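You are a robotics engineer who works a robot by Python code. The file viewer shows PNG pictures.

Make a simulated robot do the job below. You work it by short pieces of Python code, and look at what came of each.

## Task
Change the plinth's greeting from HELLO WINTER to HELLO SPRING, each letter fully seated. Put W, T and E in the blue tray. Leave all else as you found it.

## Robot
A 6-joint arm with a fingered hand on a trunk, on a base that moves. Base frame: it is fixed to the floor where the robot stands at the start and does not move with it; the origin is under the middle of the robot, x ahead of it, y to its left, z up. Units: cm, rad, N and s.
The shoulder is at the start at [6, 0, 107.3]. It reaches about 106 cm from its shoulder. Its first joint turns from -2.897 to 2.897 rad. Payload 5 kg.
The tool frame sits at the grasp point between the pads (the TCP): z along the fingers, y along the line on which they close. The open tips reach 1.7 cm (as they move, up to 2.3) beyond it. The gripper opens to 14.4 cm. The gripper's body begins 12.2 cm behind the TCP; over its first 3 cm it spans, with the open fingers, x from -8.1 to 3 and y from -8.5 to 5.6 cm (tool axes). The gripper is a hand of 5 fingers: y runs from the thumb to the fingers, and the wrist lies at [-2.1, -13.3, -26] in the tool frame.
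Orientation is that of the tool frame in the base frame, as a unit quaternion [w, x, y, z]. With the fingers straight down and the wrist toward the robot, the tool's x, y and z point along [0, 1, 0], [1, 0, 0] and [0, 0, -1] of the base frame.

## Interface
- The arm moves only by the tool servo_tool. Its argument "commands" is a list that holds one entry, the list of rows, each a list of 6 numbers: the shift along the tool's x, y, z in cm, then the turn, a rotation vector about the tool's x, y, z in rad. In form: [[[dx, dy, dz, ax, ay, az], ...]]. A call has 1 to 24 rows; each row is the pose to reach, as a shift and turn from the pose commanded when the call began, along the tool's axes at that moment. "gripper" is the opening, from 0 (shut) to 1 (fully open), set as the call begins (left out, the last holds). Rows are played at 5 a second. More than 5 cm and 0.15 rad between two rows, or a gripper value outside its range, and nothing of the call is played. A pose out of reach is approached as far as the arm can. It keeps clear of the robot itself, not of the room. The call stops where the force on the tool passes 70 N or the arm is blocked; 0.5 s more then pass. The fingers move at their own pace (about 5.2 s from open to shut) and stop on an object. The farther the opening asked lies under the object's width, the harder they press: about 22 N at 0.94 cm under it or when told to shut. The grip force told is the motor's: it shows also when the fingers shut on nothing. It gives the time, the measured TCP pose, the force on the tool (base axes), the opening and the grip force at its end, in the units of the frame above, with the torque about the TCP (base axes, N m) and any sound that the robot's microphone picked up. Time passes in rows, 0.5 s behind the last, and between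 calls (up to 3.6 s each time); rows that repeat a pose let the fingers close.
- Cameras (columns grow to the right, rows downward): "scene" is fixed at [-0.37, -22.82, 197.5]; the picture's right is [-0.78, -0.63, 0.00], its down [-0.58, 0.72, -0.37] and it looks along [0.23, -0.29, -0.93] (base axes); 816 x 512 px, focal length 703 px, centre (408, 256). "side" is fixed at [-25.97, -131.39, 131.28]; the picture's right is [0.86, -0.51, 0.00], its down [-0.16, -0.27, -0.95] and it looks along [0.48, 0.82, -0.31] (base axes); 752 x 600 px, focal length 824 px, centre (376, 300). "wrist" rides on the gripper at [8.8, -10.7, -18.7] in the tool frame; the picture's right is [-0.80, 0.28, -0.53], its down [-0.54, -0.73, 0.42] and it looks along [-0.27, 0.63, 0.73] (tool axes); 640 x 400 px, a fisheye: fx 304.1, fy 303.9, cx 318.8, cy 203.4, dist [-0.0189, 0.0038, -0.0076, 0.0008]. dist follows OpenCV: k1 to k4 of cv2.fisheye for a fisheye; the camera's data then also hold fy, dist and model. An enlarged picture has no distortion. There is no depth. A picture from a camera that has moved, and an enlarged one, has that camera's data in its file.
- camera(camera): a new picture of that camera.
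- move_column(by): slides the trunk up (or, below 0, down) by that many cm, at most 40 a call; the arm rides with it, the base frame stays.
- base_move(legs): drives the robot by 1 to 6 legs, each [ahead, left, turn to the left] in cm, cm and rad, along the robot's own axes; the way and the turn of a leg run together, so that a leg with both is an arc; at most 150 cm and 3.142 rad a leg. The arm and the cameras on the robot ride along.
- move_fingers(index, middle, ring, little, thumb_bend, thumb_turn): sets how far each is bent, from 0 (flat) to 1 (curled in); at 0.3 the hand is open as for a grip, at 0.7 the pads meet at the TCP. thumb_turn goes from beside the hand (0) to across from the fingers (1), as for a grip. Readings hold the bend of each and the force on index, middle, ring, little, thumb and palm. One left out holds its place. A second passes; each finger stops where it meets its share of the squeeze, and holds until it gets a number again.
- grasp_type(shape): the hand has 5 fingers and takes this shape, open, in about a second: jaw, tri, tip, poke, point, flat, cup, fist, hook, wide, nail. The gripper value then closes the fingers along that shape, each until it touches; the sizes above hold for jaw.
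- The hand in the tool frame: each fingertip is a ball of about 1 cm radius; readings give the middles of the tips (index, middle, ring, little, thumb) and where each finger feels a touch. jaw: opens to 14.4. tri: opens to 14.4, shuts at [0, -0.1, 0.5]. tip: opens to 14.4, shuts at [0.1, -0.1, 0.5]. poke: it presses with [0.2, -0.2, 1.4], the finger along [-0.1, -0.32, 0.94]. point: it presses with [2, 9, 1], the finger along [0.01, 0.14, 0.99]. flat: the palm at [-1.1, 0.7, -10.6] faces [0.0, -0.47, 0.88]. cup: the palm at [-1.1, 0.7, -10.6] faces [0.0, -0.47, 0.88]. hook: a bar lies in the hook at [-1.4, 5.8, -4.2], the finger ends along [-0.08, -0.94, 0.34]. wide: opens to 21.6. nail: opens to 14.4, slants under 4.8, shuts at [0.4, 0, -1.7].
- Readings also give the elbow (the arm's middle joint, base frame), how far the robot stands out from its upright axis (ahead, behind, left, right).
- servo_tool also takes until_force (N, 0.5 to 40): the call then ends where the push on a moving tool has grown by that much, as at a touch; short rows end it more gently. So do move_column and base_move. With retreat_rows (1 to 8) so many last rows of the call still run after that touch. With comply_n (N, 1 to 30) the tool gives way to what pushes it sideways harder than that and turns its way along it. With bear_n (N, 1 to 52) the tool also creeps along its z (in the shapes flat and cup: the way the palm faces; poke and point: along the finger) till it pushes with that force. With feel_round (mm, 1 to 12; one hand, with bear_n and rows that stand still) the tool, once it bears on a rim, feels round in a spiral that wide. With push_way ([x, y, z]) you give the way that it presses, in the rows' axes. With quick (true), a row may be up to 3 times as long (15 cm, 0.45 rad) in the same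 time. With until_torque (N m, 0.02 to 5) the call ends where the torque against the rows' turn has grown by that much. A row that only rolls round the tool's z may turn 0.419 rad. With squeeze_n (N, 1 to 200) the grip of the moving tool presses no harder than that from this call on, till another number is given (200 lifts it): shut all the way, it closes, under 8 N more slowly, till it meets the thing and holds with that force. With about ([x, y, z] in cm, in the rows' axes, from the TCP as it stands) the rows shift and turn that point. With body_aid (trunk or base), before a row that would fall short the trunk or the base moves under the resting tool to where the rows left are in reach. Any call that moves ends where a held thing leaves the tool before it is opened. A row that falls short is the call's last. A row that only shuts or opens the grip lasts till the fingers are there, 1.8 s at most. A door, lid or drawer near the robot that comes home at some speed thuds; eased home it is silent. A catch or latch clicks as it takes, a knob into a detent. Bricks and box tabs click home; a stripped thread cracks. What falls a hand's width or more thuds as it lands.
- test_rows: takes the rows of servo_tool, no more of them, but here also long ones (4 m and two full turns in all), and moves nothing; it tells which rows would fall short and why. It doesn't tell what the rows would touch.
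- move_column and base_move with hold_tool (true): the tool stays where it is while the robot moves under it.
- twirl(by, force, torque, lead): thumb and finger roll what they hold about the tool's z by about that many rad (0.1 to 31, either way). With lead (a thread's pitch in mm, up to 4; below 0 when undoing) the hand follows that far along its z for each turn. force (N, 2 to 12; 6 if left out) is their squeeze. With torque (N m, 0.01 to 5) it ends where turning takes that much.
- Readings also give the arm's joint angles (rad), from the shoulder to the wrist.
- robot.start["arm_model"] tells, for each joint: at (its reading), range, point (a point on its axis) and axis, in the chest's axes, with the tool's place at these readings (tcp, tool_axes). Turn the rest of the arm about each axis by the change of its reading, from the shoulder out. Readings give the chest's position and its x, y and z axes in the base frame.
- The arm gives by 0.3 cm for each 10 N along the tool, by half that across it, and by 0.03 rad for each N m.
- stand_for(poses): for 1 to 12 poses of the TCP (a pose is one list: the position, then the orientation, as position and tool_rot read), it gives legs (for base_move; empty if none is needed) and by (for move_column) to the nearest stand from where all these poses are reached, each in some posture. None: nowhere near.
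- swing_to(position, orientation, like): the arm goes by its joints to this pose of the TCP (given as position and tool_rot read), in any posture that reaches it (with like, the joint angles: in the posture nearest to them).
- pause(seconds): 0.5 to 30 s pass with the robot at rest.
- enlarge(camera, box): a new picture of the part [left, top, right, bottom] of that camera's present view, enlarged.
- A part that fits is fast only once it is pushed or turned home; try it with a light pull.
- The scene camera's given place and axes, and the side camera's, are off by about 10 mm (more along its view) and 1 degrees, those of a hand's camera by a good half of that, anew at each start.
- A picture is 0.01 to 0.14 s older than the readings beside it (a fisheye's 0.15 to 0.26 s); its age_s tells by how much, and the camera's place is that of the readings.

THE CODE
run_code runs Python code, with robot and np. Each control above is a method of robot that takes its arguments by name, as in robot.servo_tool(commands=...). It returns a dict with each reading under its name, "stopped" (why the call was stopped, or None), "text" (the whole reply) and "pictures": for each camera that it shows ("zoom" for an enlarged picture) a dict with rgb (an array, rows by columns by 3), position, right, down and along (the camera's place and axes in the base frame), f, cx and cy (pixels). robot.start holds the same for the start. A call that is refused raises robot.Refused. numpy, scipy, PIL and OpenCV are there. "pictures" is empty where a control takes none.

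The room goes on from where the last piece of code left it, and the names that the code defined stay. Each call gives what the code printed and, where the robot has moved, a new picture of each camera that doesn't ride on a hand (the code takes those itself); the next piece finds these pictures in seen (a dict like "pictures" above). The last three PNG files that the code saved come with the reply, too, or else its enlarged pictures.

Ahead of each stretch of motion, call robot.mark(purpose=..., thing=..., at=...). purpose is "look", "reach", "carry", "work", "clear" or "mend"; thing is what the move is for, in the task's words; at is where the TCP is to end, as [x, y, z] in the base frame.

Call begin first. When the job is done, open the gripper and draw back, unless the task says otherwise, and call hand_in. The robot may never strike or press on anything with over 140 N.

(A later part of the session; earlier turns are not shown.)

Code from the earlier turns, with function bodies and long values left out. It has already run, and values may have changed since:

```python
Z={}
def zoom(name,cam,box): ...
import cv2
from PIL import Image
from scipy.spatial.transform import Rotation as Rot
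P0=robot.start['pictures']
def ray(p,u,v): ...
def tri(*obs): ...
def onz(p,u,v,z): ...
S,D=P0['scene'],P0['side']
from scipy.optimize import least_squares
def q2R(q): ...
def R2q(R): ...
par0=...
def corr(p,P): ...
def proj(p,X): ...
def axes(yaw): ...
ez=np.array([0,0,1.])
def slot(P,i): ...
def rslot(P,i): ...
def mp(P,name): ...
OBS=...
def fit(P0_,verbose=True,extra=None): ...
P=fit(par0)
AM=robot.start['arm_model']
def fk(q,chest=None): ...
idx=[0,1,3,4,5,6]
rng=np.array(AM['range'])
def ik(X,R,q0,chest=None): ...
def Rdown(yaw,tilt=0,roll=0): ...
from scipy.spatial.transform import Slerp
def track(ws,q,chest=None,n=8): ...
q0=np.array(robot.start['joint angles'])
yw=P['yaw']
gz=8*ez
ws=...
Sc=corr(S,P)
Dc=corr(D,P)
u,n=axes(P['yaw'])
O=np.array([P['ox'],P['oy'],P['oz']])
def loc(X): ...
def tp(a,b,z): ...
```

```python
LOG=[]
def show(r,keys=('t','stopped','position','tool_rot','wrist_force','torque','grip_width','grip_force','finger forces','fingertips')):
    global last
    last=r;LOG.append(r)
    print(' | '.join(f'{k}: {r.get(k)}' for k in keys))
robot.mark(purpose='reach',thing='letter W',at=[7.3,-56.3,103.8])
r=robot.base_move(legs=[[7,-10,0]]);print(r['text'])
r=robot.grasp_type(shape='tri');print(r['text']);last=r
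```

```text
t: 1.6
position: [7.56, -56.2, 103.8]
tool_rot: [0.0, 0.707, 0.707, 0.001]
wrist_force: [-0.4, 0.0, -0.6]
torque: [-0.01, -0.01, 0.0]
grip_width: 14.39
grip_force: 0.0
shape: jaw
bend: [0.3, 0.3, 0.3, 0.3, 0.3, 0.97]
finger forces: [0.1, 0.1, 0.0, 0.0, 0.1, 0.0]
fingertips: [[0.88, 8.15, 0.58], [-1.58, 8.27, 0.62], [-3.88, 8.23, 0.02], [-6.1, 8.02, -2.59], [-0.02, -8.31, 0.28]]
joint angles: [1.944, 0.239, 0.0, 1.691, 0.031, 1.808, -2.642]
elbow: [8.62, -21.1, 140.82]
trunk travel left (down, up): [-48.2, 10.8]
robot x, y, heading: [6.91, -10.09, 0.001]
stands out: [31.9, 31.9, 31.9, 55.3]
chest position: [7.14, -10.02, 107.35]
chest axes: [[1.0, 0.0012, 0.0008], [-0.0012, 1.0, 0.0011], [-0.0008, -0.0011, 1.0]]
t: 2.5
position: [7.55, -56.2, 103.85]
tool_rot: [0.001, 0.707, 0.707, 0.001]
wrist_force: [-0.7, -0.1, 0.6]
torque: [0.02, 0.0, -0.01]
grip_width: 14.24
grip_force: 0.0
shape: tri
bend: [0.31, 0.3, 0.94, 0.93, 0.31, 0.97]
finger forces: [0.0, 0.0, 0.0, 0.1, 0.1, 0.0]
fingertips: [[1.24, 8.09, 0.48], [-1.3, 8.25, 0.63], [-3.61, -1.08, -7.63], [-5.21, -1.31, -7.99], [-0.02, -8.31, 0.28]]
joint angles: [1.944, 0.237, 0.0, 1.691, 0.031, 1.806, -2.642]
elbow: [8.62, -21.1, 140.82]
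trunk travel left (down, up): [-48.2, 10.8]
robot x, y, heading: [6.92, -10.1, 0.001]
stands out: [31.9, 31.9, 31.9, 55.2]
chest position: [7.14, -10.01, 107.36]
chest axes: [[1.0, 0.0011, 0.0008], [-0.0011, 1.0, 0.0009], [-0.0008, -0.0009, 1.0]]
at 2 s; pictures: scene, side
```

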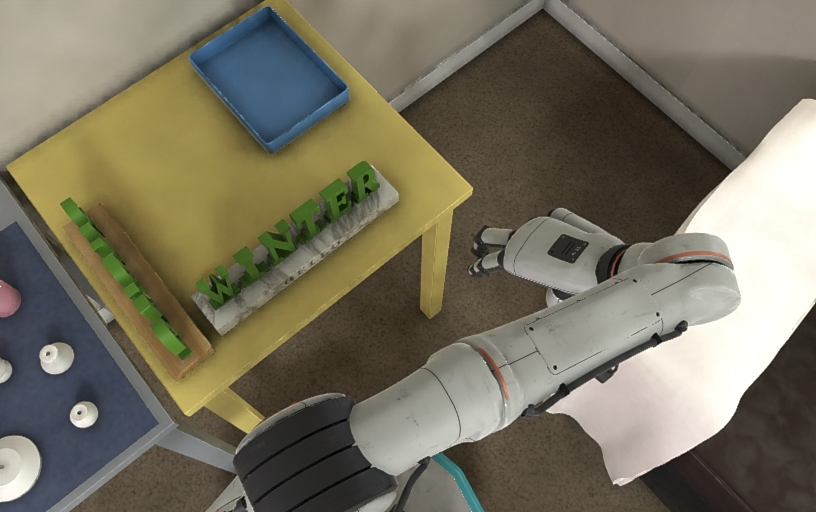

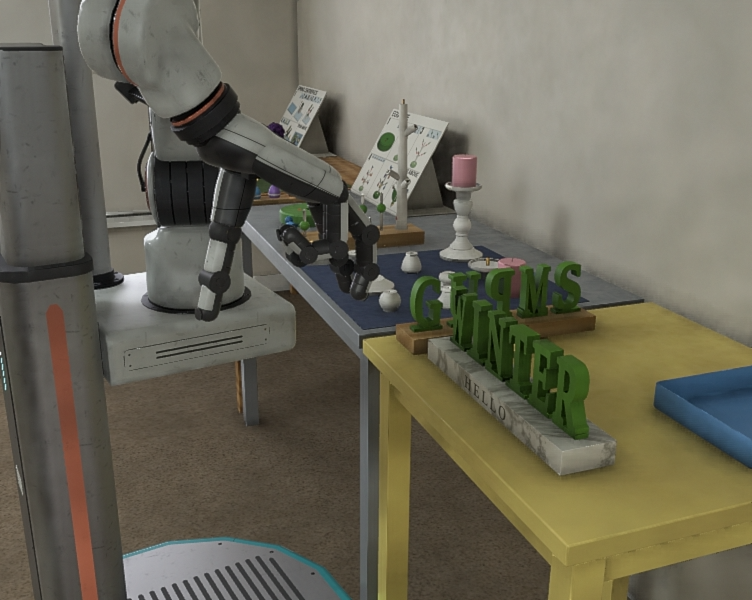

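```python
def zoom(name,cam,box):
    r=robot.enlarge(camera=cam,box=[int(round(b)) for b in box])
    Z[name]=r['pictures']['zoom'];Z[name]['cam']=cam;Z[name]['pose']=pose();return Z[name]
def pose(r=None):
    r=r or last;return np.array(r['position'],float),q2R(r['tool_rot'])
CMD=pose()
def rows_for(poses,base):
    X0,R0=base
    return [list(map(float,np.r_[R0.T@(X-X0),Rot.from_matrix(R0.T@R).as_rotvec()])) for X,R in poses]
def path(wps,base,step=4.0,rstep=0.13,blend=4.0,ease=True):
    # polyline with rounded corners, eased at both ends
    Xs=[base[0]]+[np.array(w[0],float) for w in wps];Rs=[base[1]]+[w[1] for w in wps]
    seg=[max(np.linalg.norm(Xs[i+1]-Xs[i]),Rot.from_matrix(Rs[i].T@Rs[i+1]).magnitude()*step/rstep,1e-3) for i in range(len(wps))]
    cs=np.r_[0,np.cumsum(seg)];sl=Slerp(cs,Rot.from_matrix(Rs));Xa=np.array(Xs)
    lin=lambda s:np.array([np.interp(s,cs,Xa[:,k]) for k in range(3)])
    def at(s):
        X=lin(s)
        for i in range(1,len(cs)-1):
            b=min(blend,seg[i-1]/2,seg[i]/2)
            if abs(s-cs[i])<b:
                t=(s-cs[i]+b)/(2*b);X=(1-t)**2*lin(cs[i]-b)+2*t*(1-t)*Xa[i]+t*t*lin(cs[i]+b)
        return X,sl(min(s,cs[-1])).as_matrix()
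    N=1
    while True:
        w=np.ones(N)
        if ease and N>=3: w[0]=w[-1]=.5
        if ease and N>=6: w[0]=w[-1]=.35;w[1]=w[-2]=.75
        if w.sum()*step>=cs[-1]: break
        N+=1
    return [at(s) for s in np.cumsum(w)/w.sum()*cs[-1]]
def go(wps,step=4.0,rstep=0.13,blend=4.0,hold=0,ease=True,quiet=False,**kw):
    global CMD,last
    ps=path(wps,CMD,step,rstep,blend,ease) if wps else []
    ps+= [ps[-1] if ps else CMD]*hold
    while ps:
        ch,ps=ps[:24],ps[24:]
        r=robot.servo_tool(commands=[rows_for(ch,CMD)],**kw)
        last=r
        if r['stopped'] or 'bear_n' in kw or 'comply_n' in kw:
            CMD=pose(r)
            if r['stopped']: break
        else: CMD=ch[-1]
    if not quiet:
        show(r);X,R=pose(r);print('  loc',loc(X),'dev',(X-CMD[0]).round(2),Rot.from_matrix(CMD[1].T@R).as_rotvec().round(3))
    return r
zoom('w3','wrist',[170,0,320,110])
Rp=Rdown(P['yaw'])
tgt=slot(P,1)+13.5*ez
print(robot.test_rows(commands=[rows_for(path([(tgt+4*ez-3*n,Rp),(tgt,Rp)],CMD),CMD)])['text'])
robot.mark(purpose='reach',thing='letter W',at=list(map(float,slot(P,1)+8*ez)))
r=go([(tgt+4*ez-3*n,Rp),(tgt,Rp)],gripper=0.42)
print(r['text']);print(r['pictures'].keys())
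w=robot.camera(camera='wrist')['pictures']['wrist'];Image.fromarray(w['rgb']).save('w.png')
Image.fromarray(Z['w3']['rgb']).save('w3.png')
```

```text
every row is in reach
fingertips at the last pose, as now bent (base frame): [[57.8, -32.6, 94.9], [57.4, -35.0, 94.8], [48.0, -35.6, 103.0], [47.4, -37.2, 103.4], [41.4, -30.8, 95.1]]
t: 5.9 | stopped: None | position: [49.7, -32.07, 95.21] | tool_rot: [-0.002, 0.768, 0.641, -0.001] | wrist_force: [-0.3, -0.3, -0.2] | torque: [-0.01, -0.03, -0.02] | grip_width: 6.1 | grip_force: 0.0 | finger forces: [0.0, 0.0, 0.0, 0.0, 0.0, 0.0] | fingertips: [[1.17, 4.01, 0.48], [-1.19, 4.15, 0.54], [-3.51, -1.02, -7.93], [-5.13, -1.22, -8.75], [0.02, -4.25, 0.45]]
  loc [-15.98   0.22  13.39] dev [ 0.25  0.33 -0.11] [ 0.004  0.001 -0.003]
t: 5.9
position: [49.7, -32.07, 95.21]
tool_rot: [-0.002, 0.768, 0.641, -0.001]
wrist_force: [-0.3, -0.3, -0.2]
torque: [-0.01, -0.03, -0.02]
grip_width: 6.1
grip_force: 0.0
shape: tri
bend: [0.53, 0.53, 0.95, 0.96, 0.53, 1.0]
finger forces: [0.0, 0.0, 0.0, 0.0, 0.0, 0.0]
fingertips: [[1.17, 4.01, 0.48], [-1.19, 4.15, 0.54], [-3.51, -1.02, -7.93], [-5.13, -1.22, -8.75], [0.02, -4.25, 0.45]]
joint angles: [0.764, -0.204, 0.0, 2.416, 0.616, 0.574, -1.332]
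elbow: [10.89, -7.63, 142.93]
joints allow a turn about the tool's z of: [0.175, -1.745]
trunk travel left (down, up): [-48.2, 10.8]
robot x, y, heading: [6.92, -10.1, 0.001]
stands out: [51.4, 31.9, 31.9, 31.9]
chest position: [7.16, -9.75, 107.28]
chest axes: [[1.0, 0.0011, -0.0003], [-0.0011, 1.0, 0.0001], [0.0003, -0.0001, 1.0]]
dict_keys([])
at 6 s; pictures: scene, side, w.png, w3.png
```

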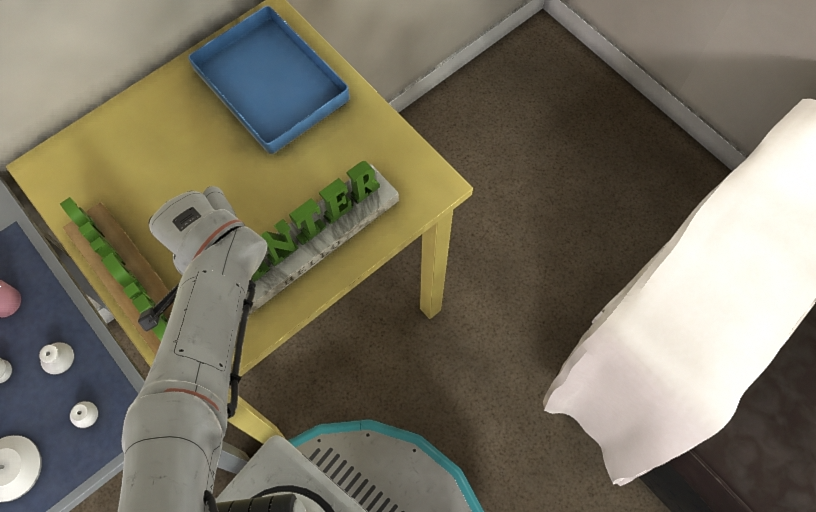

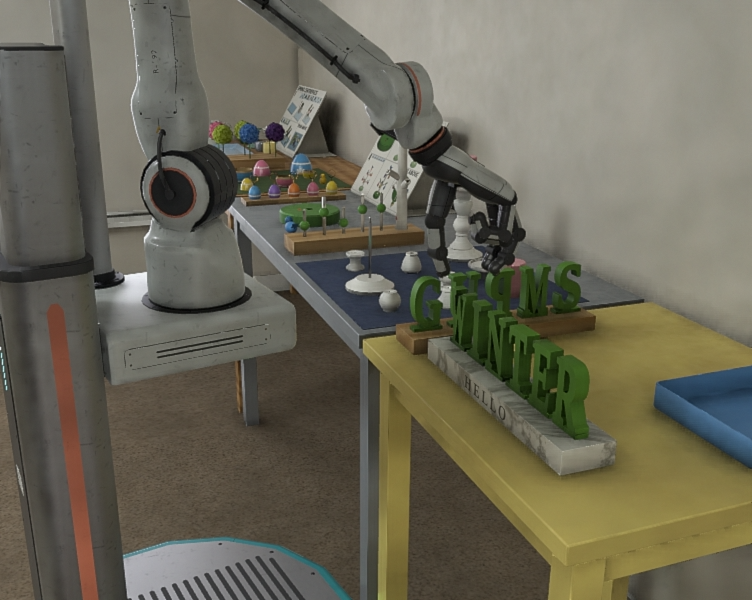

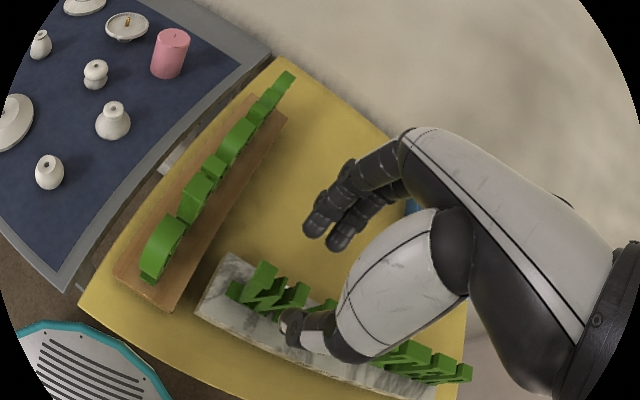

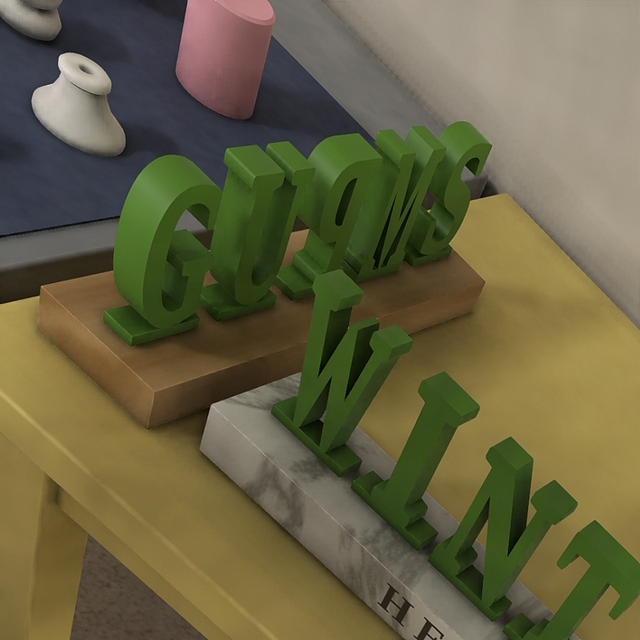

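```python
CMD=pose()
zoom('w4','wrist',[185,235,315,340]);zoom('w5','wrist',[100,205,210,320]);zoom('w6','wrist',[205,60,310,170])
for k,ns in (('w3',['pl:tFL','pl:bFL','rk:tBL','rk:tFL','rk:bFL','rk:tFR','I2:tBL','g1:tBL','g1:bFL']),('w4',['pl:tFL','pl:tBL','pl:bFL','f1:tBL','f1:tFL','I2:tBL','I2:tBR']),('w5',['rk:tBL','rk:tFL','rk:bFL','g1:tBL','g1:tFL']),('w6',['rk:tFR','rk:tBR'])):
    print(k,{m:proj(corr(Z[k],P),mp(P,m)).round(0).tolist() for m in ns})
```

```text
w3 {'pl:tFL': [212.0, 401.0], 'pl:bFL': [199.0, 447.0], 'rk:tBL': [43.0, 283.0], 'rk:tFL': [157.0, 389.0], 'rk:bFL': [148.0, 427.0], 'rk:tFR': [487.0, 278.0], 'I2:tBL': [445.0, 370.0], 'g1:tBL': [106.0, 308.0], 'g1:bFL': [132.0, 344.0]}
w4 {'pl:tFL': [123.0, 425.0], 'pl:tBL': [287.0, 137.0], 'pl:bFL': [90.0, 443.0], 'f1:tBL': [302.0, 262.0], 'f1:tFL': [265.0, 333.0], 'I2:tBL': [733.0, 339.0], 'I2:tBR': [827.0, 395.0]}
w5 {'rk:tBL': [157.0, 357.0], 'rk:tFL': [470.0, 501.0], 'rk:bFL': [455.0, 513.0], 'g1:tBL': [319.0, 358.0], 'g1:tFL': [395.0, 394.0]}
w6 {'rk:tFR': [528.0, 386.0], 'rk:tBR': [333.0, 236.0]}
at 6 s; pictures: 023_zoom.png, 024_zoom.png, 025_zoom.png
```

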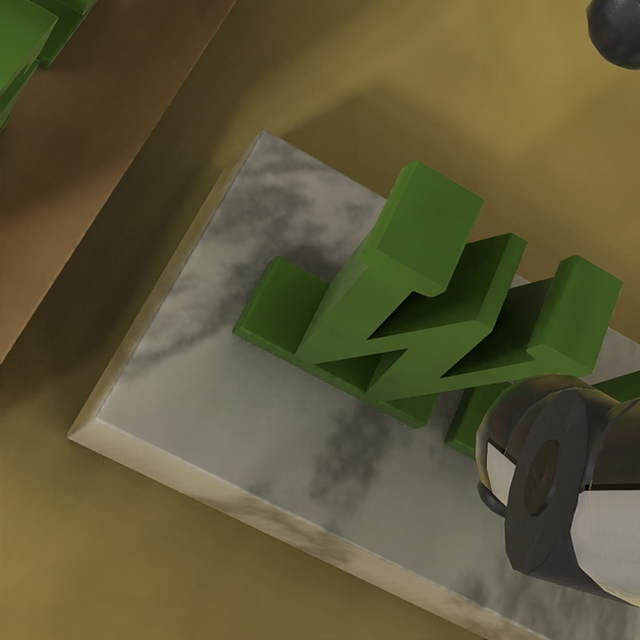

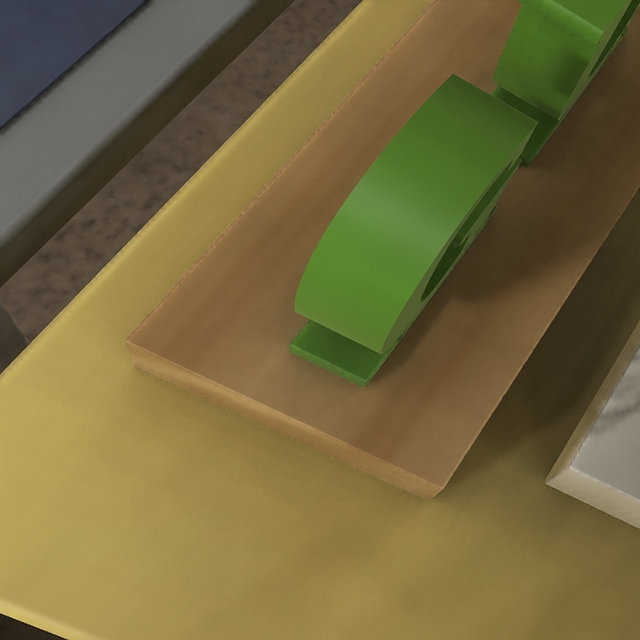

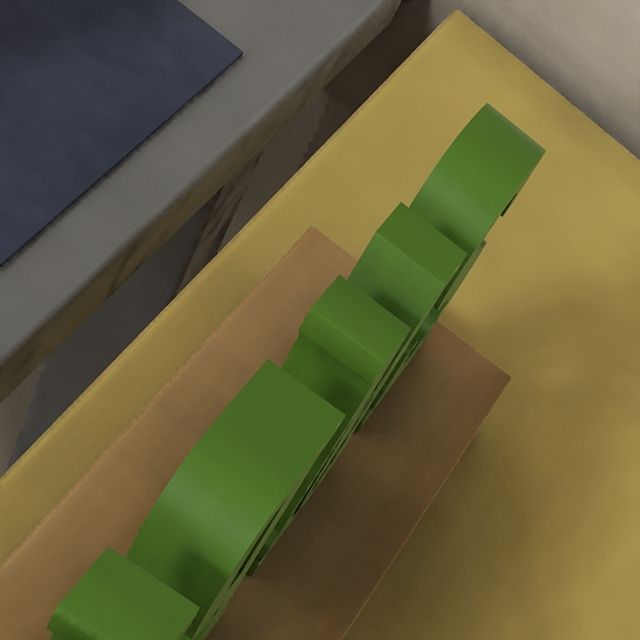

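```python
OBS['w3']={'pl:tFL':(211,404),'pl:bFL':(199,450),'rk:tBL':(41,286),'rk:tFL':(155,392),'rk:bFL':(147,429),'rk:tFR':(486,281),'I2:tBL':(444,372),'g1:tBL':(104,311),'g1:bFL':(131,347)}
OBS['w4']={'pl:tFL':(98,417),'pl:tBL':(263,129),'pl:bFL':(67,437),'f1:tBL':(277,256),'f1:bFL':(233,331)}
OBS['w5']={'rk:tBL':(126,341),'rk:tFL':(443,487),'rk:bFL':(431,500),'g1:tBL':(289,346),'g1:tFL':(367,381),'pl:bFL':(546,482),'pl:tFL':(572,465)}
OBS['w6']={'rk:tFR':(510,378),'rk:tBR':(312,227)}
del OBS['w1']['I2:tFL'];del OBS['s2']['rk:tFL'];del OBS['s2']['rk:tBL']
P=fit(P)
u,n=axes(P['yaw']);O=np.array([P['ox'],P['oy'],P['oz']])
for i in range(1,7): print(i,slot(P,i).round(2))
for i in range(1,6): print(i,rslot(P,i).round(2))
print(loc(pose()[0]))
zoom('d5','side',[410,190,540,294])
def overlay(name,pts,fn=None,rad=None):
    c=corr(Z[name],P);im=Z[name]['rgb'].copy()
    for X in pts:
        q=proj(c,X);rr=2 if rad is None else int(c['f']*rad/((X-c['position'])@c['along']))
        cv2.circle(im,(int(round(q[0])),int(round(q[1]))),rr,(255,0,0),1)
    Image.fromarray(im).save(fn or name+'.png')
X,R=pose();overlay('d5',[X+R@np.array(t) for t in last['fingertips']],rad=1)
zoom('w7','wrist',[270,190,390,350]);overlay('w7',[X+R@np.array(t) for t in last['fingertips']],rad=1)
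```

```text
ox=47.118(0.317) oy=-47.021(0.330) oz=81.438(0.421) yaw=-0.174(0.002) L=40.305(0.107) W=7.924(0.030) H=3.483(0.027) p=6.262(0.017) fl=5.370(0.020) ft=1.949(0.016) fh=0.624(0.021) fo=0.036(0.016) LH=9.262(0.031) iw=2.734(0.038) rx=64.044(0.335) ry=-23.021(0.353) ryaw=-0.173(0.001) rL=36.137(0.083) rW=7.962(0.030) rH=2.704(0.030) rp=7.041(0.018) rfo=0.022(0.021) scene0=-0.737(0.394) scene1=0.925(0.424) scene2=0.459(0.501) scene3=0.006(0.002) scene4=-0.011(0.002) scene5=-0.011(0.002) side0=0.593(0.358) side1=0.883(0.404) side2=-0.058(0.389) side3=-0.007(0.001) side4=0.002(0.002) side5=-0.005(0.001) wrist0=0.628(0.392) wrist1=-0.286(0.314) wrist2=0.040(0.403) wrist3=0.011(0.001) wrist4=-0.006(0.002) wrist5=-0.005(0.002)
[('s3', 'f1:tFR', array([-3.3, -1.5])), ('s3', 'f2:tFL', array([1.3, 2.4])), ('s3', 'I2:tFL', array([2.9, 2.1])), ('d4', 'pl:tFR', array([ 1. , -2.8])), ('d4', 'pl:tBR', array([ 1.3, -2.7])), ('d2', 'rk:bBL', array([-0.1, -2.6])), ('w1', 'pl:bFL', array([-1.9,  3.2])), ('w1', 'g1:bFL', array([-3.4,  1.8])), ('w1', 'I2:tBL', array([-2.8,  0.5]))]
1 [ 49.86 -31.61  81.44]
2 [ 48.78 -37.78  81.44]
3 [ 47.7  -43.94  81.44]
4 [ 46.61 -50.11  81.44]
5 [ 45.53 -56.28  81.44]
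6 [ 44.44 -62.45  81.44]
1 [ 50.18 -20.58  80.66]
2 [ 57.11 -21.79  80.66]
3 [ 64.05 -23.    80.66]
4 [ 70.98 -24.21  80.66]
5 [ 77.92 -25.42  80.66]
[-15.17  -0.05  13.77]
at 6 s; pictures: d5.png, w7.png
```

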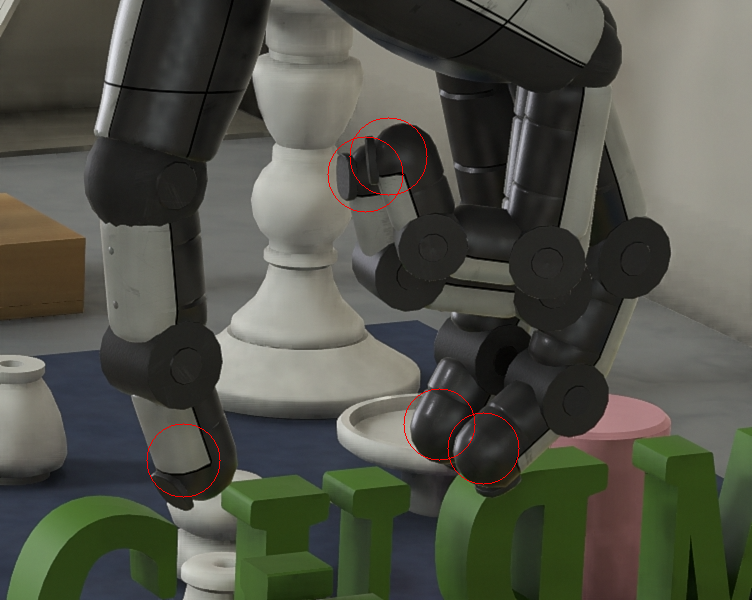

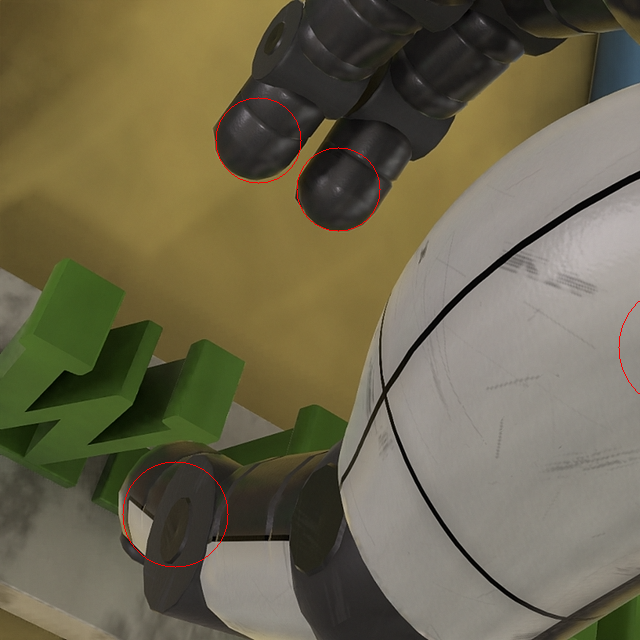

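```python
X,R=pose();ft=[X+R@np.array(t) for t in last['fingertips']]
FIX=[('w7',ft[0],(257,137),2),('w7',ft[1],(338,188),2),('d5',ft[0],(445,428),3),('d5',ft[1],(487,452),3)]
def extra(P):
    r=[]
    for im,X,uv,s in FIX: r+=list((proj(corr(Z[im],P),X)-uv)/s)
    return r
def refit():
    global P,u,n,O,Rp
    P=fit(P,extra=extra);u,n=axes(P['yaw']);O=np.array([P['ox'],P['oy'],P['oz']]);Rp=Rdown(P['yaw'])
refit()
g=slot(P,1)+7.6*ez;print(g)
robot.mark(purpose='reach',thing='letter W',at=list(map(float,g)))
CMD=pose()
r=go([(g,Rp)],step=2.0,gripper=0.27)
zoom('w8','wrist',[200,210,360,370]);zoom('d6','side',[410,250,540,354])
```

```text
ox=46.997(0.059) oy=-46.974(0.057) oz=81.567(0.060) yaw=-0.174(0.002) L=40.307(0.095) W=7.924(0.028) H=3.483(0.027) p=6.262(0.016) fl=5.370(0.019) ft=1.950(0.016) fh=0.624(0.021) fo=0.036(0.016) LH=9.262(0.029) iw=2.734(0.037) rx=63.919(0.052) ry=-22.966(0.049) ryaw=-0.172(0.001) rL=36.140(0.071) rW=7.962(0.029) rH=2.705(0.030) rp=7.042(0.015) rfo=0.022(0.021) scene0=-0.659(0.251) scene1=0.973(0.278) scene2=0.294(0.289) scene3=0.006(0.002) scene4=-0.011(0.002) scene5=-0.011(0.002) side0=0.494(0.210) side1=0.775(0.146) side2=-0.124(0.291) side3=-0.006(0.001) side4=0.001(0.002) side5=-0.005(0.001) wrist0=0.650(0.055) wrist1=-0.251(0.052) wrist2=-0.146(0.095) wrist3=0.011(0.001) wrist4=-0.007(0.002) wrist5=-0.005(0.001)
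[('s3', 'f1:tFR', array([-3.3, -1.5])), ('s3', 'f2:tFL', array([1.3, 2.4])), ('s3', 'I2:tFL', array([3. , 2.1])), ('d4', 'pl:tFR', array([ 1. , -2.8])), ('d4', 'pl:tBR', array([ 1.3, -2.7])), ('d2', 'rk:bBL', array([-0.1, -2.6])), ('w1', 'pl:bFL', array([-1.9,  3.2])), ('w1', 'g1:bFL', array([-3.4,  1.8])), ('w1', 'I2:tBL', array([-2.9,  0.5]))]
[ 49.73865937 -31.56118282  89.1674194 ]
t: 7.4 | stopped: None | position: [49.71, -31.84, 89.28] | tool_rot: [0.0, 0.768, 0.641, -0.002] | wrist_force: [-0.6, 0.7, -0.2] | torque: [0.0, -0.02, 0.01] | grip_width: 3.89 | grip_force: 0.0 | finger forces: [0.0, 0.0, 0.0, 0.1, 0.0, 0.0] | fingertips: [[1.25, 2.92, 0.52], [-1.15, 2.93, 0.5], [-3.58, -0.97, -7.92], [-5.13, -1.22, -8.75], [0.09, -2.88, 0.47]]
  loc [-15.38   0.06   7.71] dev [-0.03 -0.28  0.11] [ 0.003 -0.003  0.006]
at 7 s; pictures: scene, side, 029_zoom.png, 030_zoom.png
```

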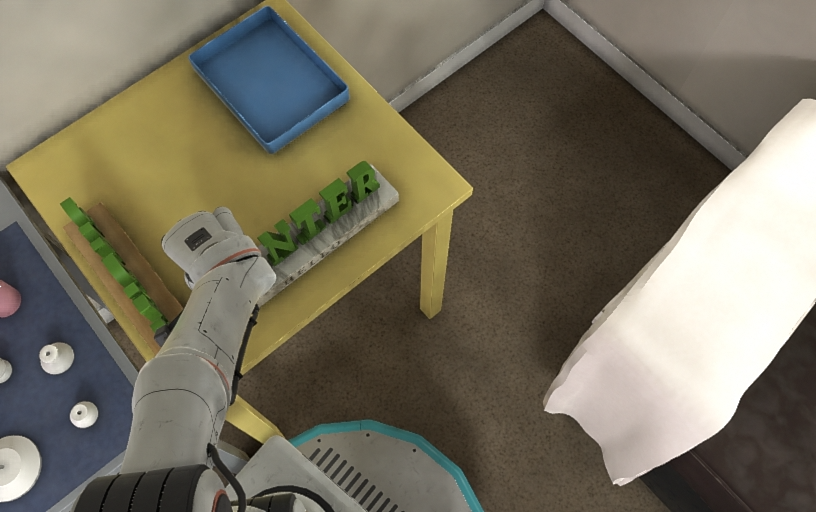

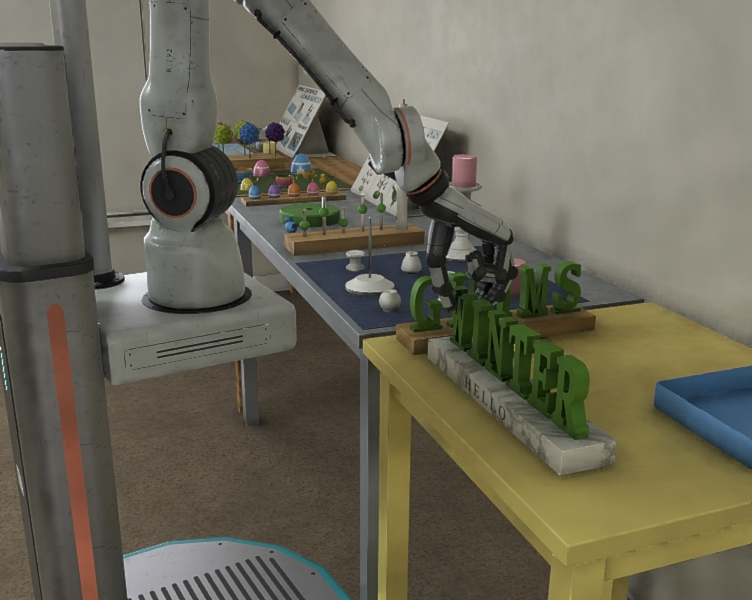

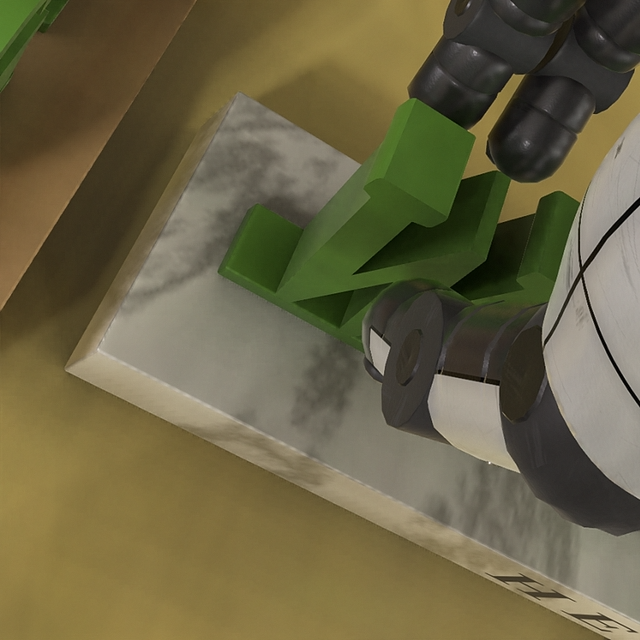

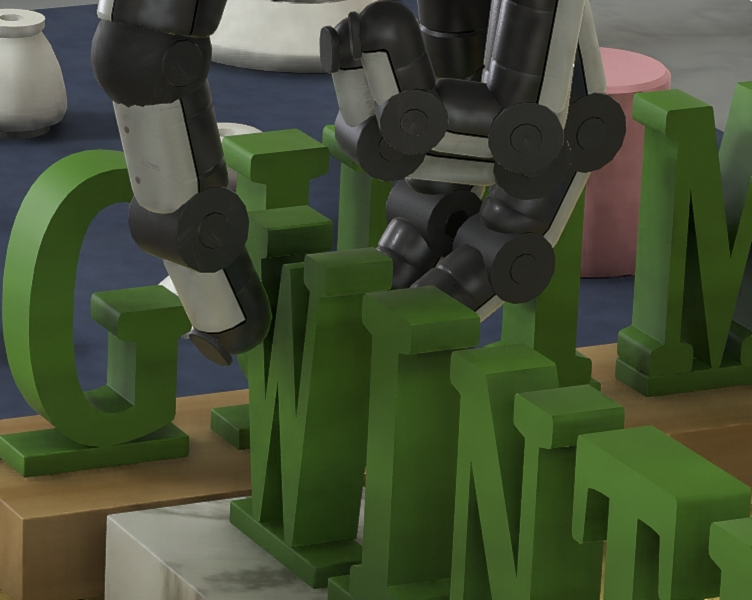

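```python
rr=robot.camera(camera='wrist');print(rr['text']);print(rr.keys())
print(last['chest position'])
for k in ('w3','w4','w5','w6','w7','w8'):
    X,R=Z[k]['pose'];print(k,(R.T@(Z[k]['position']-X)).round(2),(R.T@Z[k]['along']).round(4),(R.T@Z[k]['right']).round(4),Z[k]['age_s'])
k='w8';print({m:proj(corr(Z[k],P),mp(P,m)).round(0).tolist() for m in ['pl:tFL','pl:tBL','pl:bFL','f1:tBL','f1:bFL']})
```

```text
taken
dict_keys(['stopped', 'text', 'taken', 'pictures'])
[7.15, -9.75, 107.28]
w3 [  8.7  -10.72 -18.78] [-0.2671  0.6244  0.7341] [-0.7972  0.2847 -0.5324] 0.174
w4 [  8.9  -10.82 -18.67] [-0.2676  0.6268  0.7318] [-0.7959  0.2843 -0.5346] 0.171
w5 [  8.9  -10.82 -18.67] [-0.2676  0.6268  0.7318] [-0.7959  0.2843 -0.5346] 0.171
w6 [  8.9  -10.82 -18.67] [-0.2676  0.6268  0.7318] [-0.7959  0.2843 -0.5346] 0.171
w7 [  8.9  -10.82 -18.67] [-0.2676  0.6268  0.7318] [-0.7959  0.2843 -0.5346] 0.171
w8 [  8.7  -10.73 -18.66] [-0.2666  0.6275  0.7315] [-0.7974  0.2826 -0.5332] 0.17
{'pl:tFL': [88.0, 343.0], 'pl:tBL': [231.0, 87.0], 'pl:bFL': [56.0, 364.0], 'f1:tBL': [248.0, 198.0], 'f1:bFL': [208.0, 267.0]}
at 7 s; pictures: none, as the robot has not moved
```

```python
zoom('w9','wrist',[200,210,360,370])
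for k in ('w8','w9'): print(Z[k]['position'],Z[k]['along'],Z[k]['right'],Z[k]['f'],Z[k]['cx'],Z[k]['cy'])
print(rr['pictures']['wrist']['position'])
k='w9';print({m:proj(corr(Z[k],P),mp(P,m)).round(0).tolist() for m in ['pl:tFL','pl:tBL','pl:bFL','f1:tBL','f1:bFL']})
X,R=pose(robot.start);w=P0['wrist'];print(R.T@(w['position']-X),R.T@w['along'],R.T@w['right'])
X,R=pose();overlay('w9',[X+R@np.array(t) for t in last['fingertips']],rad=1)
overlay('d6',[X+R@np.array(t) for t in last['fingertips']],rad=1)
```

```text
[ 40.77 -21.31 107.94] [ 0.5675 -0.3764 -0.7323] [ 0.1371 -0.8337  0.5349] 1007.4 478.5 -22.2
[ 40.77 -21.31 107.94] [ 0.5675 -0.3764 -0.7323] [ 0.1371 -0.8337  0.5349] 1007.4 478.5 -22.2
[ 40.77 -21.31 107.94]
{'pl:tFL': [88.0, 343.0], 'pl:tBL': [231.0, 87.0], 'pl:bFL': [56.0, 364.0], 'f1:tBL': [248.0, 198.0], 'f1:bFL': [208.0, 267.0]}
[  8.74 -10.77 -18.79] [-0.2679  0.6275  0.7311] [-0.7965  0.2826 -0.5344]
at 7 s; pictures: w9.png, d6.png
```

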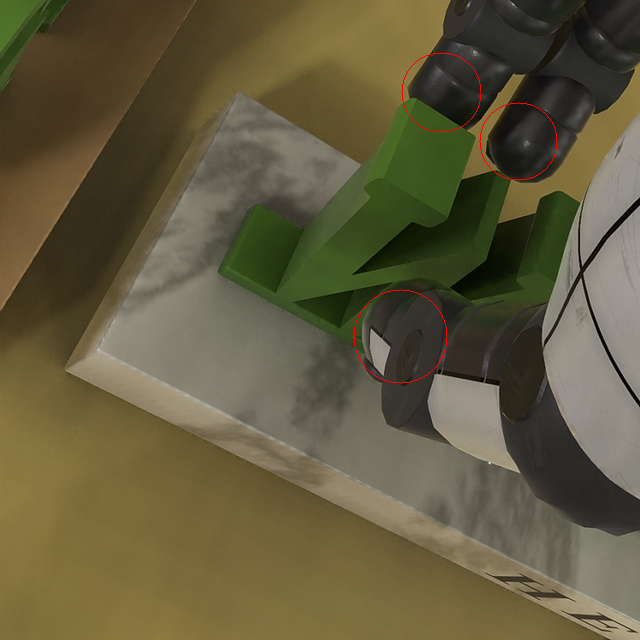

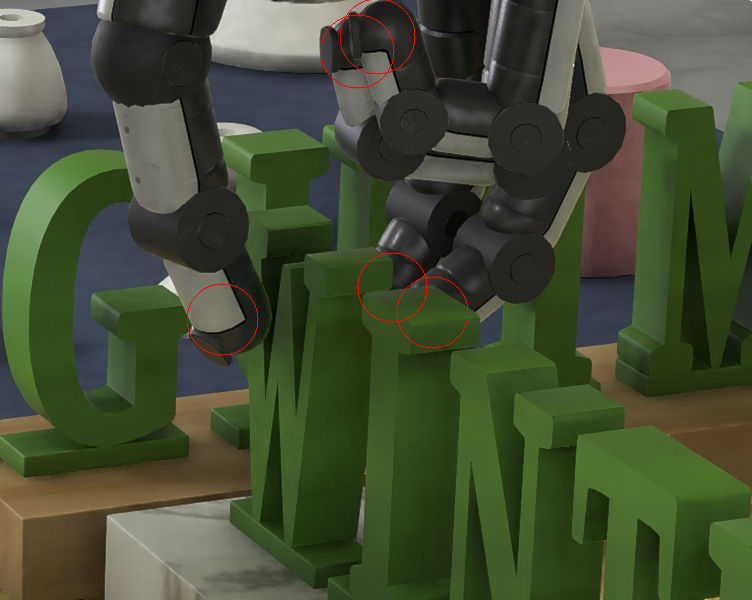

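```python
r=go([],hold=4,gripper=0,squeeze_n=15);print(r['text'])
zoom('w10','wrist',[200,210,360,370])
if 1.2<r['grip_width']<2.4:
    robot.mark(purpose='work',thing='letter W',at=list(map(float,g+4*ez)))
    r=go([(g+4*ez,Rp)],step=0.6,until_force=15);print(r['text'])
    zoom('w11','wrist',[200,210,360,370]);zoom('d7','side',[400,270,530,374])
```

```text
t: 10.2 | stopped: None | position: [49.71, -31.84, 89.3] | tool_rot: [0.001, 0.768, 0.641, -0.001] | wrist_force: [-0.1, -0.4, 0.4] | torque: [-0.02, 0.02, 0.02] | grip_width: 1.41 | grip_force: 15.2 | finger forces: [7.3, 6.0, 0.0, 0.0, 13.3, 0.0] | fingertips: [[1.31, 1.6, 0.62], [-1.23, 1.6, 0.54], [-3.52, -0.76, -9.21], [-5.16, -0.81, -9.89], [0.06, -2.04, 0.39]]
  loc [-15.38   0.06   7.73] dev [-0.03 -0.28  0.13] [-0.    -0.003  0.006]
t: 10.2
position: [49.71, -31.84, 89.3]
tool_rot: [0.001, 0.768, 0.641, -0.001]
wrist_force: [-0.1, -0.4, 0.4]
mean force: [0.03, 0.1, 0.02]
torque: [-0.02, 0.02, 0.02]
grip_width: 1.41
grip_force: 15.2
shape: tri
bend: [0.66, 0.67, 1.0, 1.0, 0.65, 1.0]
finger forces: [7.3, 6.0, 0.0, 0.0, 13.3, 0.0]
fingertips: [[1.31, 1.6, 0.62], [-1.23, 1.6, 0.54], [-3.52, -0.76, -9.21], [-5.16, -0.81, -9.89], [0.06, -2.04, 0.39]]
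touch: [[1.28, 0.78, 0.56], [-1.5, 0.78, 0.57], -, -, [0.0, -1.19, 0.41]]
joint angles: [0.757, -0.086, 0.0, 2.485, 0.988, 0.435, -1.656]
elbow: [13.85, -10.42, 142.99]
joints allow a turn about the tool's z of: [0.175, -1.745]
trunk travel left (down, up): [-48.2, 10.8]
robot x, y, heading: [6.92, -10.1, 0.001]
stands out: [49.5, 31.9, 31.9, 31.9]
chest position: [7.16, -9.76, 107.28]
chest axes: [[1.0, 0.0011, -0.0003], [-0.0011, 1.0, 0.0001], [0.0003, -0.0001, 1.0]]
t: 12.6 | stopped: None | position: [49.57, -31.81, 93.32] | tool_rot: [0.001, 0.768, 0.641, -0.001] | wrist_force: [-0.1, 0.5, 0.1] | torque: [0.01, 0.03, -0.03] | grip_width: 1.4 | grip_force: 14.8 | finger forces: [7.4, 6.0, 0.0, 0.0, 13.3, 0.1] | fingertips: [[1.31, 1.6, 0.62], [-1.23, 1.6, 0.54], [-3.54, -0.7, -9.33], [-5.32, -0.82, -9.97], [0.06, -2.04, 0.39]]
  loc [-15.38  -0.09  11.75] dev [-0.17 -0.25  0.15] [-0.    -0.003  0.006]
t: 12.6
position: [49.57, -31.81, 93.32]
tool_rot: [0.001, 0.768, 0.641, -0.001]
wrist_force: [-0.1, 0.5, 0.1]
torque: [0.01, 0.03, -0.03]
grip_width: 1.4
grip_force: 14.8
shape: tri
bend: [0.66, 0.67, 1.0, 1.0, 0.65, 1.0]
finger forces: [7.4, 6.0, 0.0, 0.0, 13.3, 0.1]
fingertips: [[1.31, 1.6, 0.62], [-1.23, 1.6, 0.54], [-3.54, -0.7, -9.33], [-5.32, -0.82, -9.97], [0.06, -2.04, 0.39]]
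touch: [[1.23, 0.85, 0.62], [-1.58, 0.74, 0.68], -, -, [0.0, -1.17, 0.38]]
joint angles: [0.757, -0.18, 0.0, 2.45, 0.723, 0.52, -1.415]
elbow: [11.6, -8.02, 142.76]
joints allow a turn about the tool's z of: [0.175, -1.745]
trunk travel left (down, up): [-48.2, 10.8]
robot x, y, heading: [6.92, -10.1, 0.001]
stands out: [49.4, 31.9, 31.9, 31.9]
chest position: [7.15, -9.75, 107.28]
chest axes: [[1.0, 0.0011, -0.0002], [-0.0011, 1.0, 0.0001], [0.0002, -0.0001, 1.0]]
at 13 s; pictures: scene, side, 035_zoom.png, 037_zoom.png, 038_zoom.png
```

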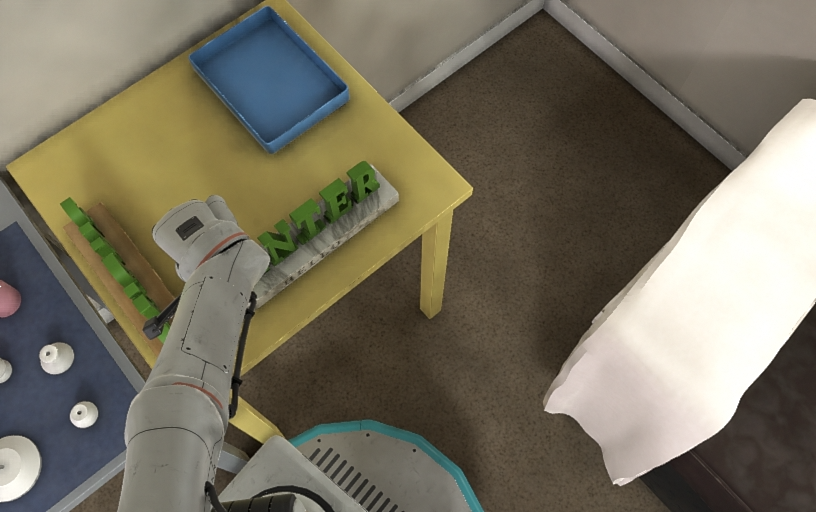

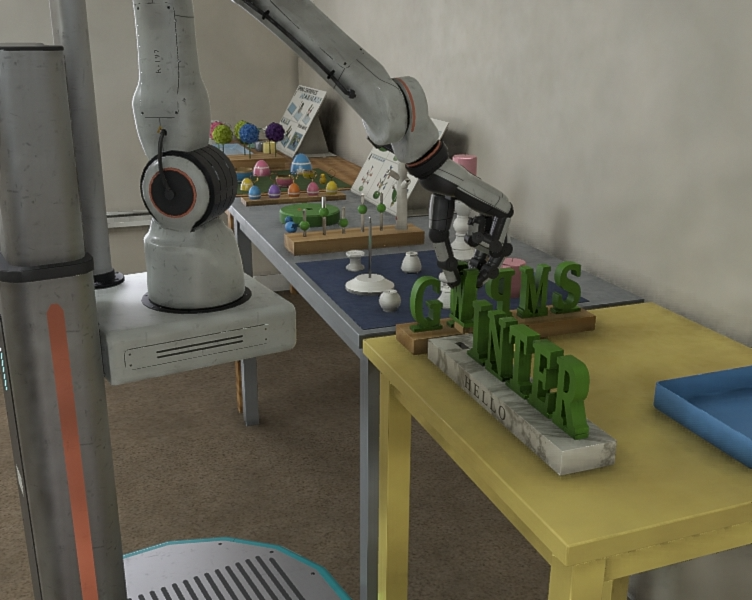

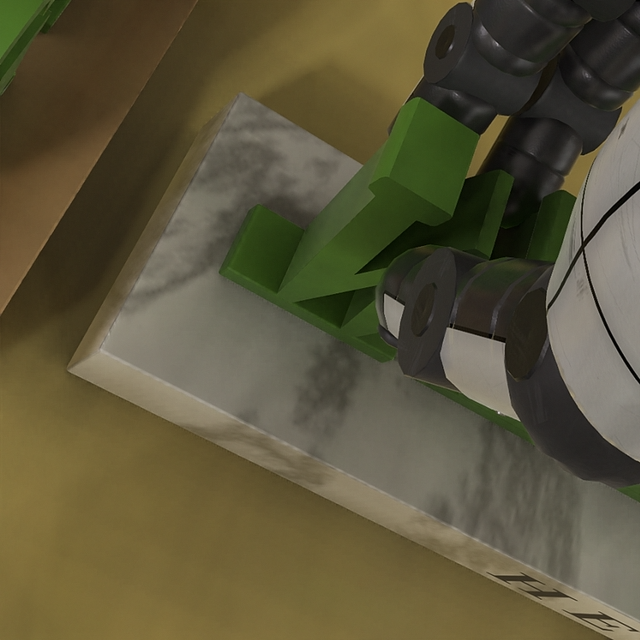

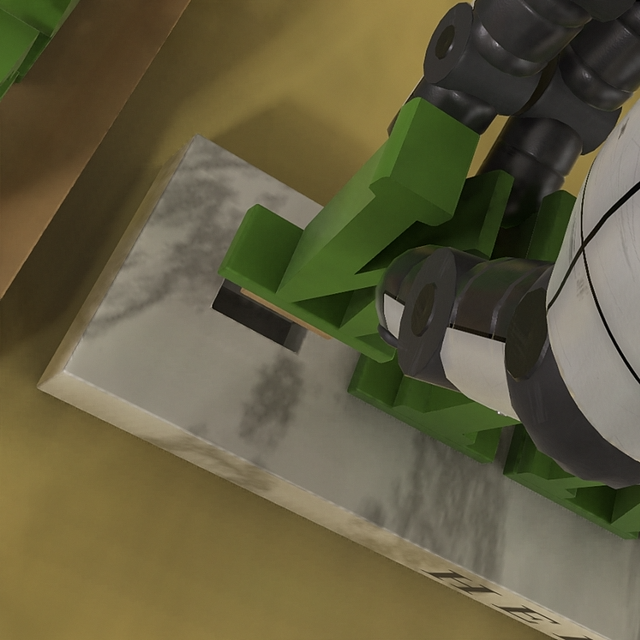

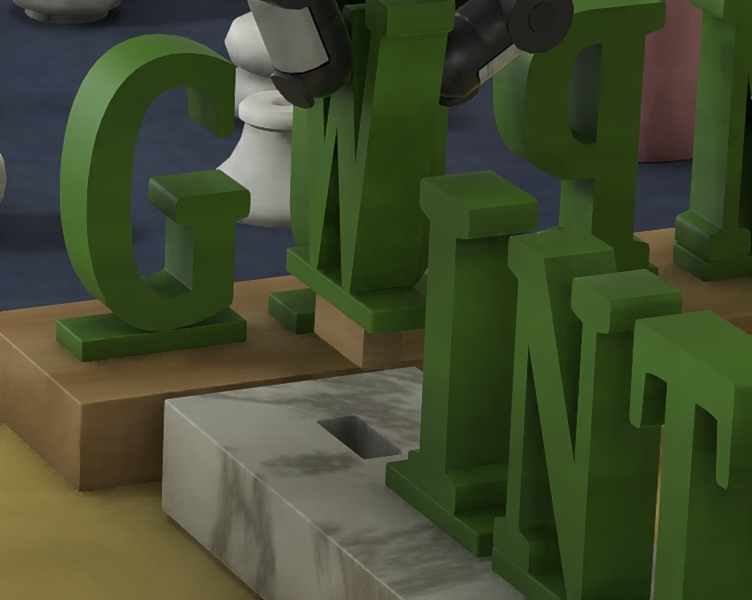

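```python
zoom('w12','wrist',[222,270,300,340])
def crop(name,box,s=4,fn=None,gain=1.5):
    im=Image.fromarray(np.clip(Z[name]['rgb'].astype(float)*gain,0,255).astype(np.uint8)).crop(box);im=im.resize((im.width*s,im.height*s),Image.BICUBIC);im.save(fn or name+'c.png')
crop('d7',(270,230,450,480))
Image.fromarray(Z['w12']['rgb']).save('w12.png')
c=corr(Z['d7'],P)
for q in [(317,422),(358,416),(402,454),(363,459)]: print(loc(onz(c,*q,P['oz']))-loc(slot(P,1)))
cw=corr(Z['w11'],P)
for q in [(211,308),(297,354),(64,370),(196,135)]: print(loc(onz(cw,*q,P['oz']))-loc(slot(P,1)))
print(loc(mp(P,'pl:tFL'))-loc(slot(P,1)),loc(mp(P,'pl:tBL'))-loc(slot(P,1)))
for a,b in [((315,332),(241,291)),((363,369),(330,339)),((287,267),(218,274)),((370,335),(386,363))]:
    X,e=tri((c,*a),(cw,*b));print(loc(X)-loc(slot(P,1)),e)
```

```text
[-1.33 -0.72  0.  ]
[-1.36  0.58  0.  ]
[1.69 0.45 0.  ]
[ 1.67 -0.74  0.  ]
[-1.4  -0.81  0.  ]
[ 1.7  -0.81  0.  ]
[-4.34 -4.1   0.  ]
[-4.38  3.78  0.  ]
[-4.5 -4.   0. ] [-4.5   3.92  0.  ]
[-1.44 -0.84  2.69] [0.01, 0.01]
[ 1.59 -0.83  2.65] [0.01, 0.01]
[-2.59 -1.26  4.29] [0.04, 0.04]
[ 2.86 -1.25  4.17] [0.05, 0.05]
at 13 s; pictures: d7c.png, w12.png
```

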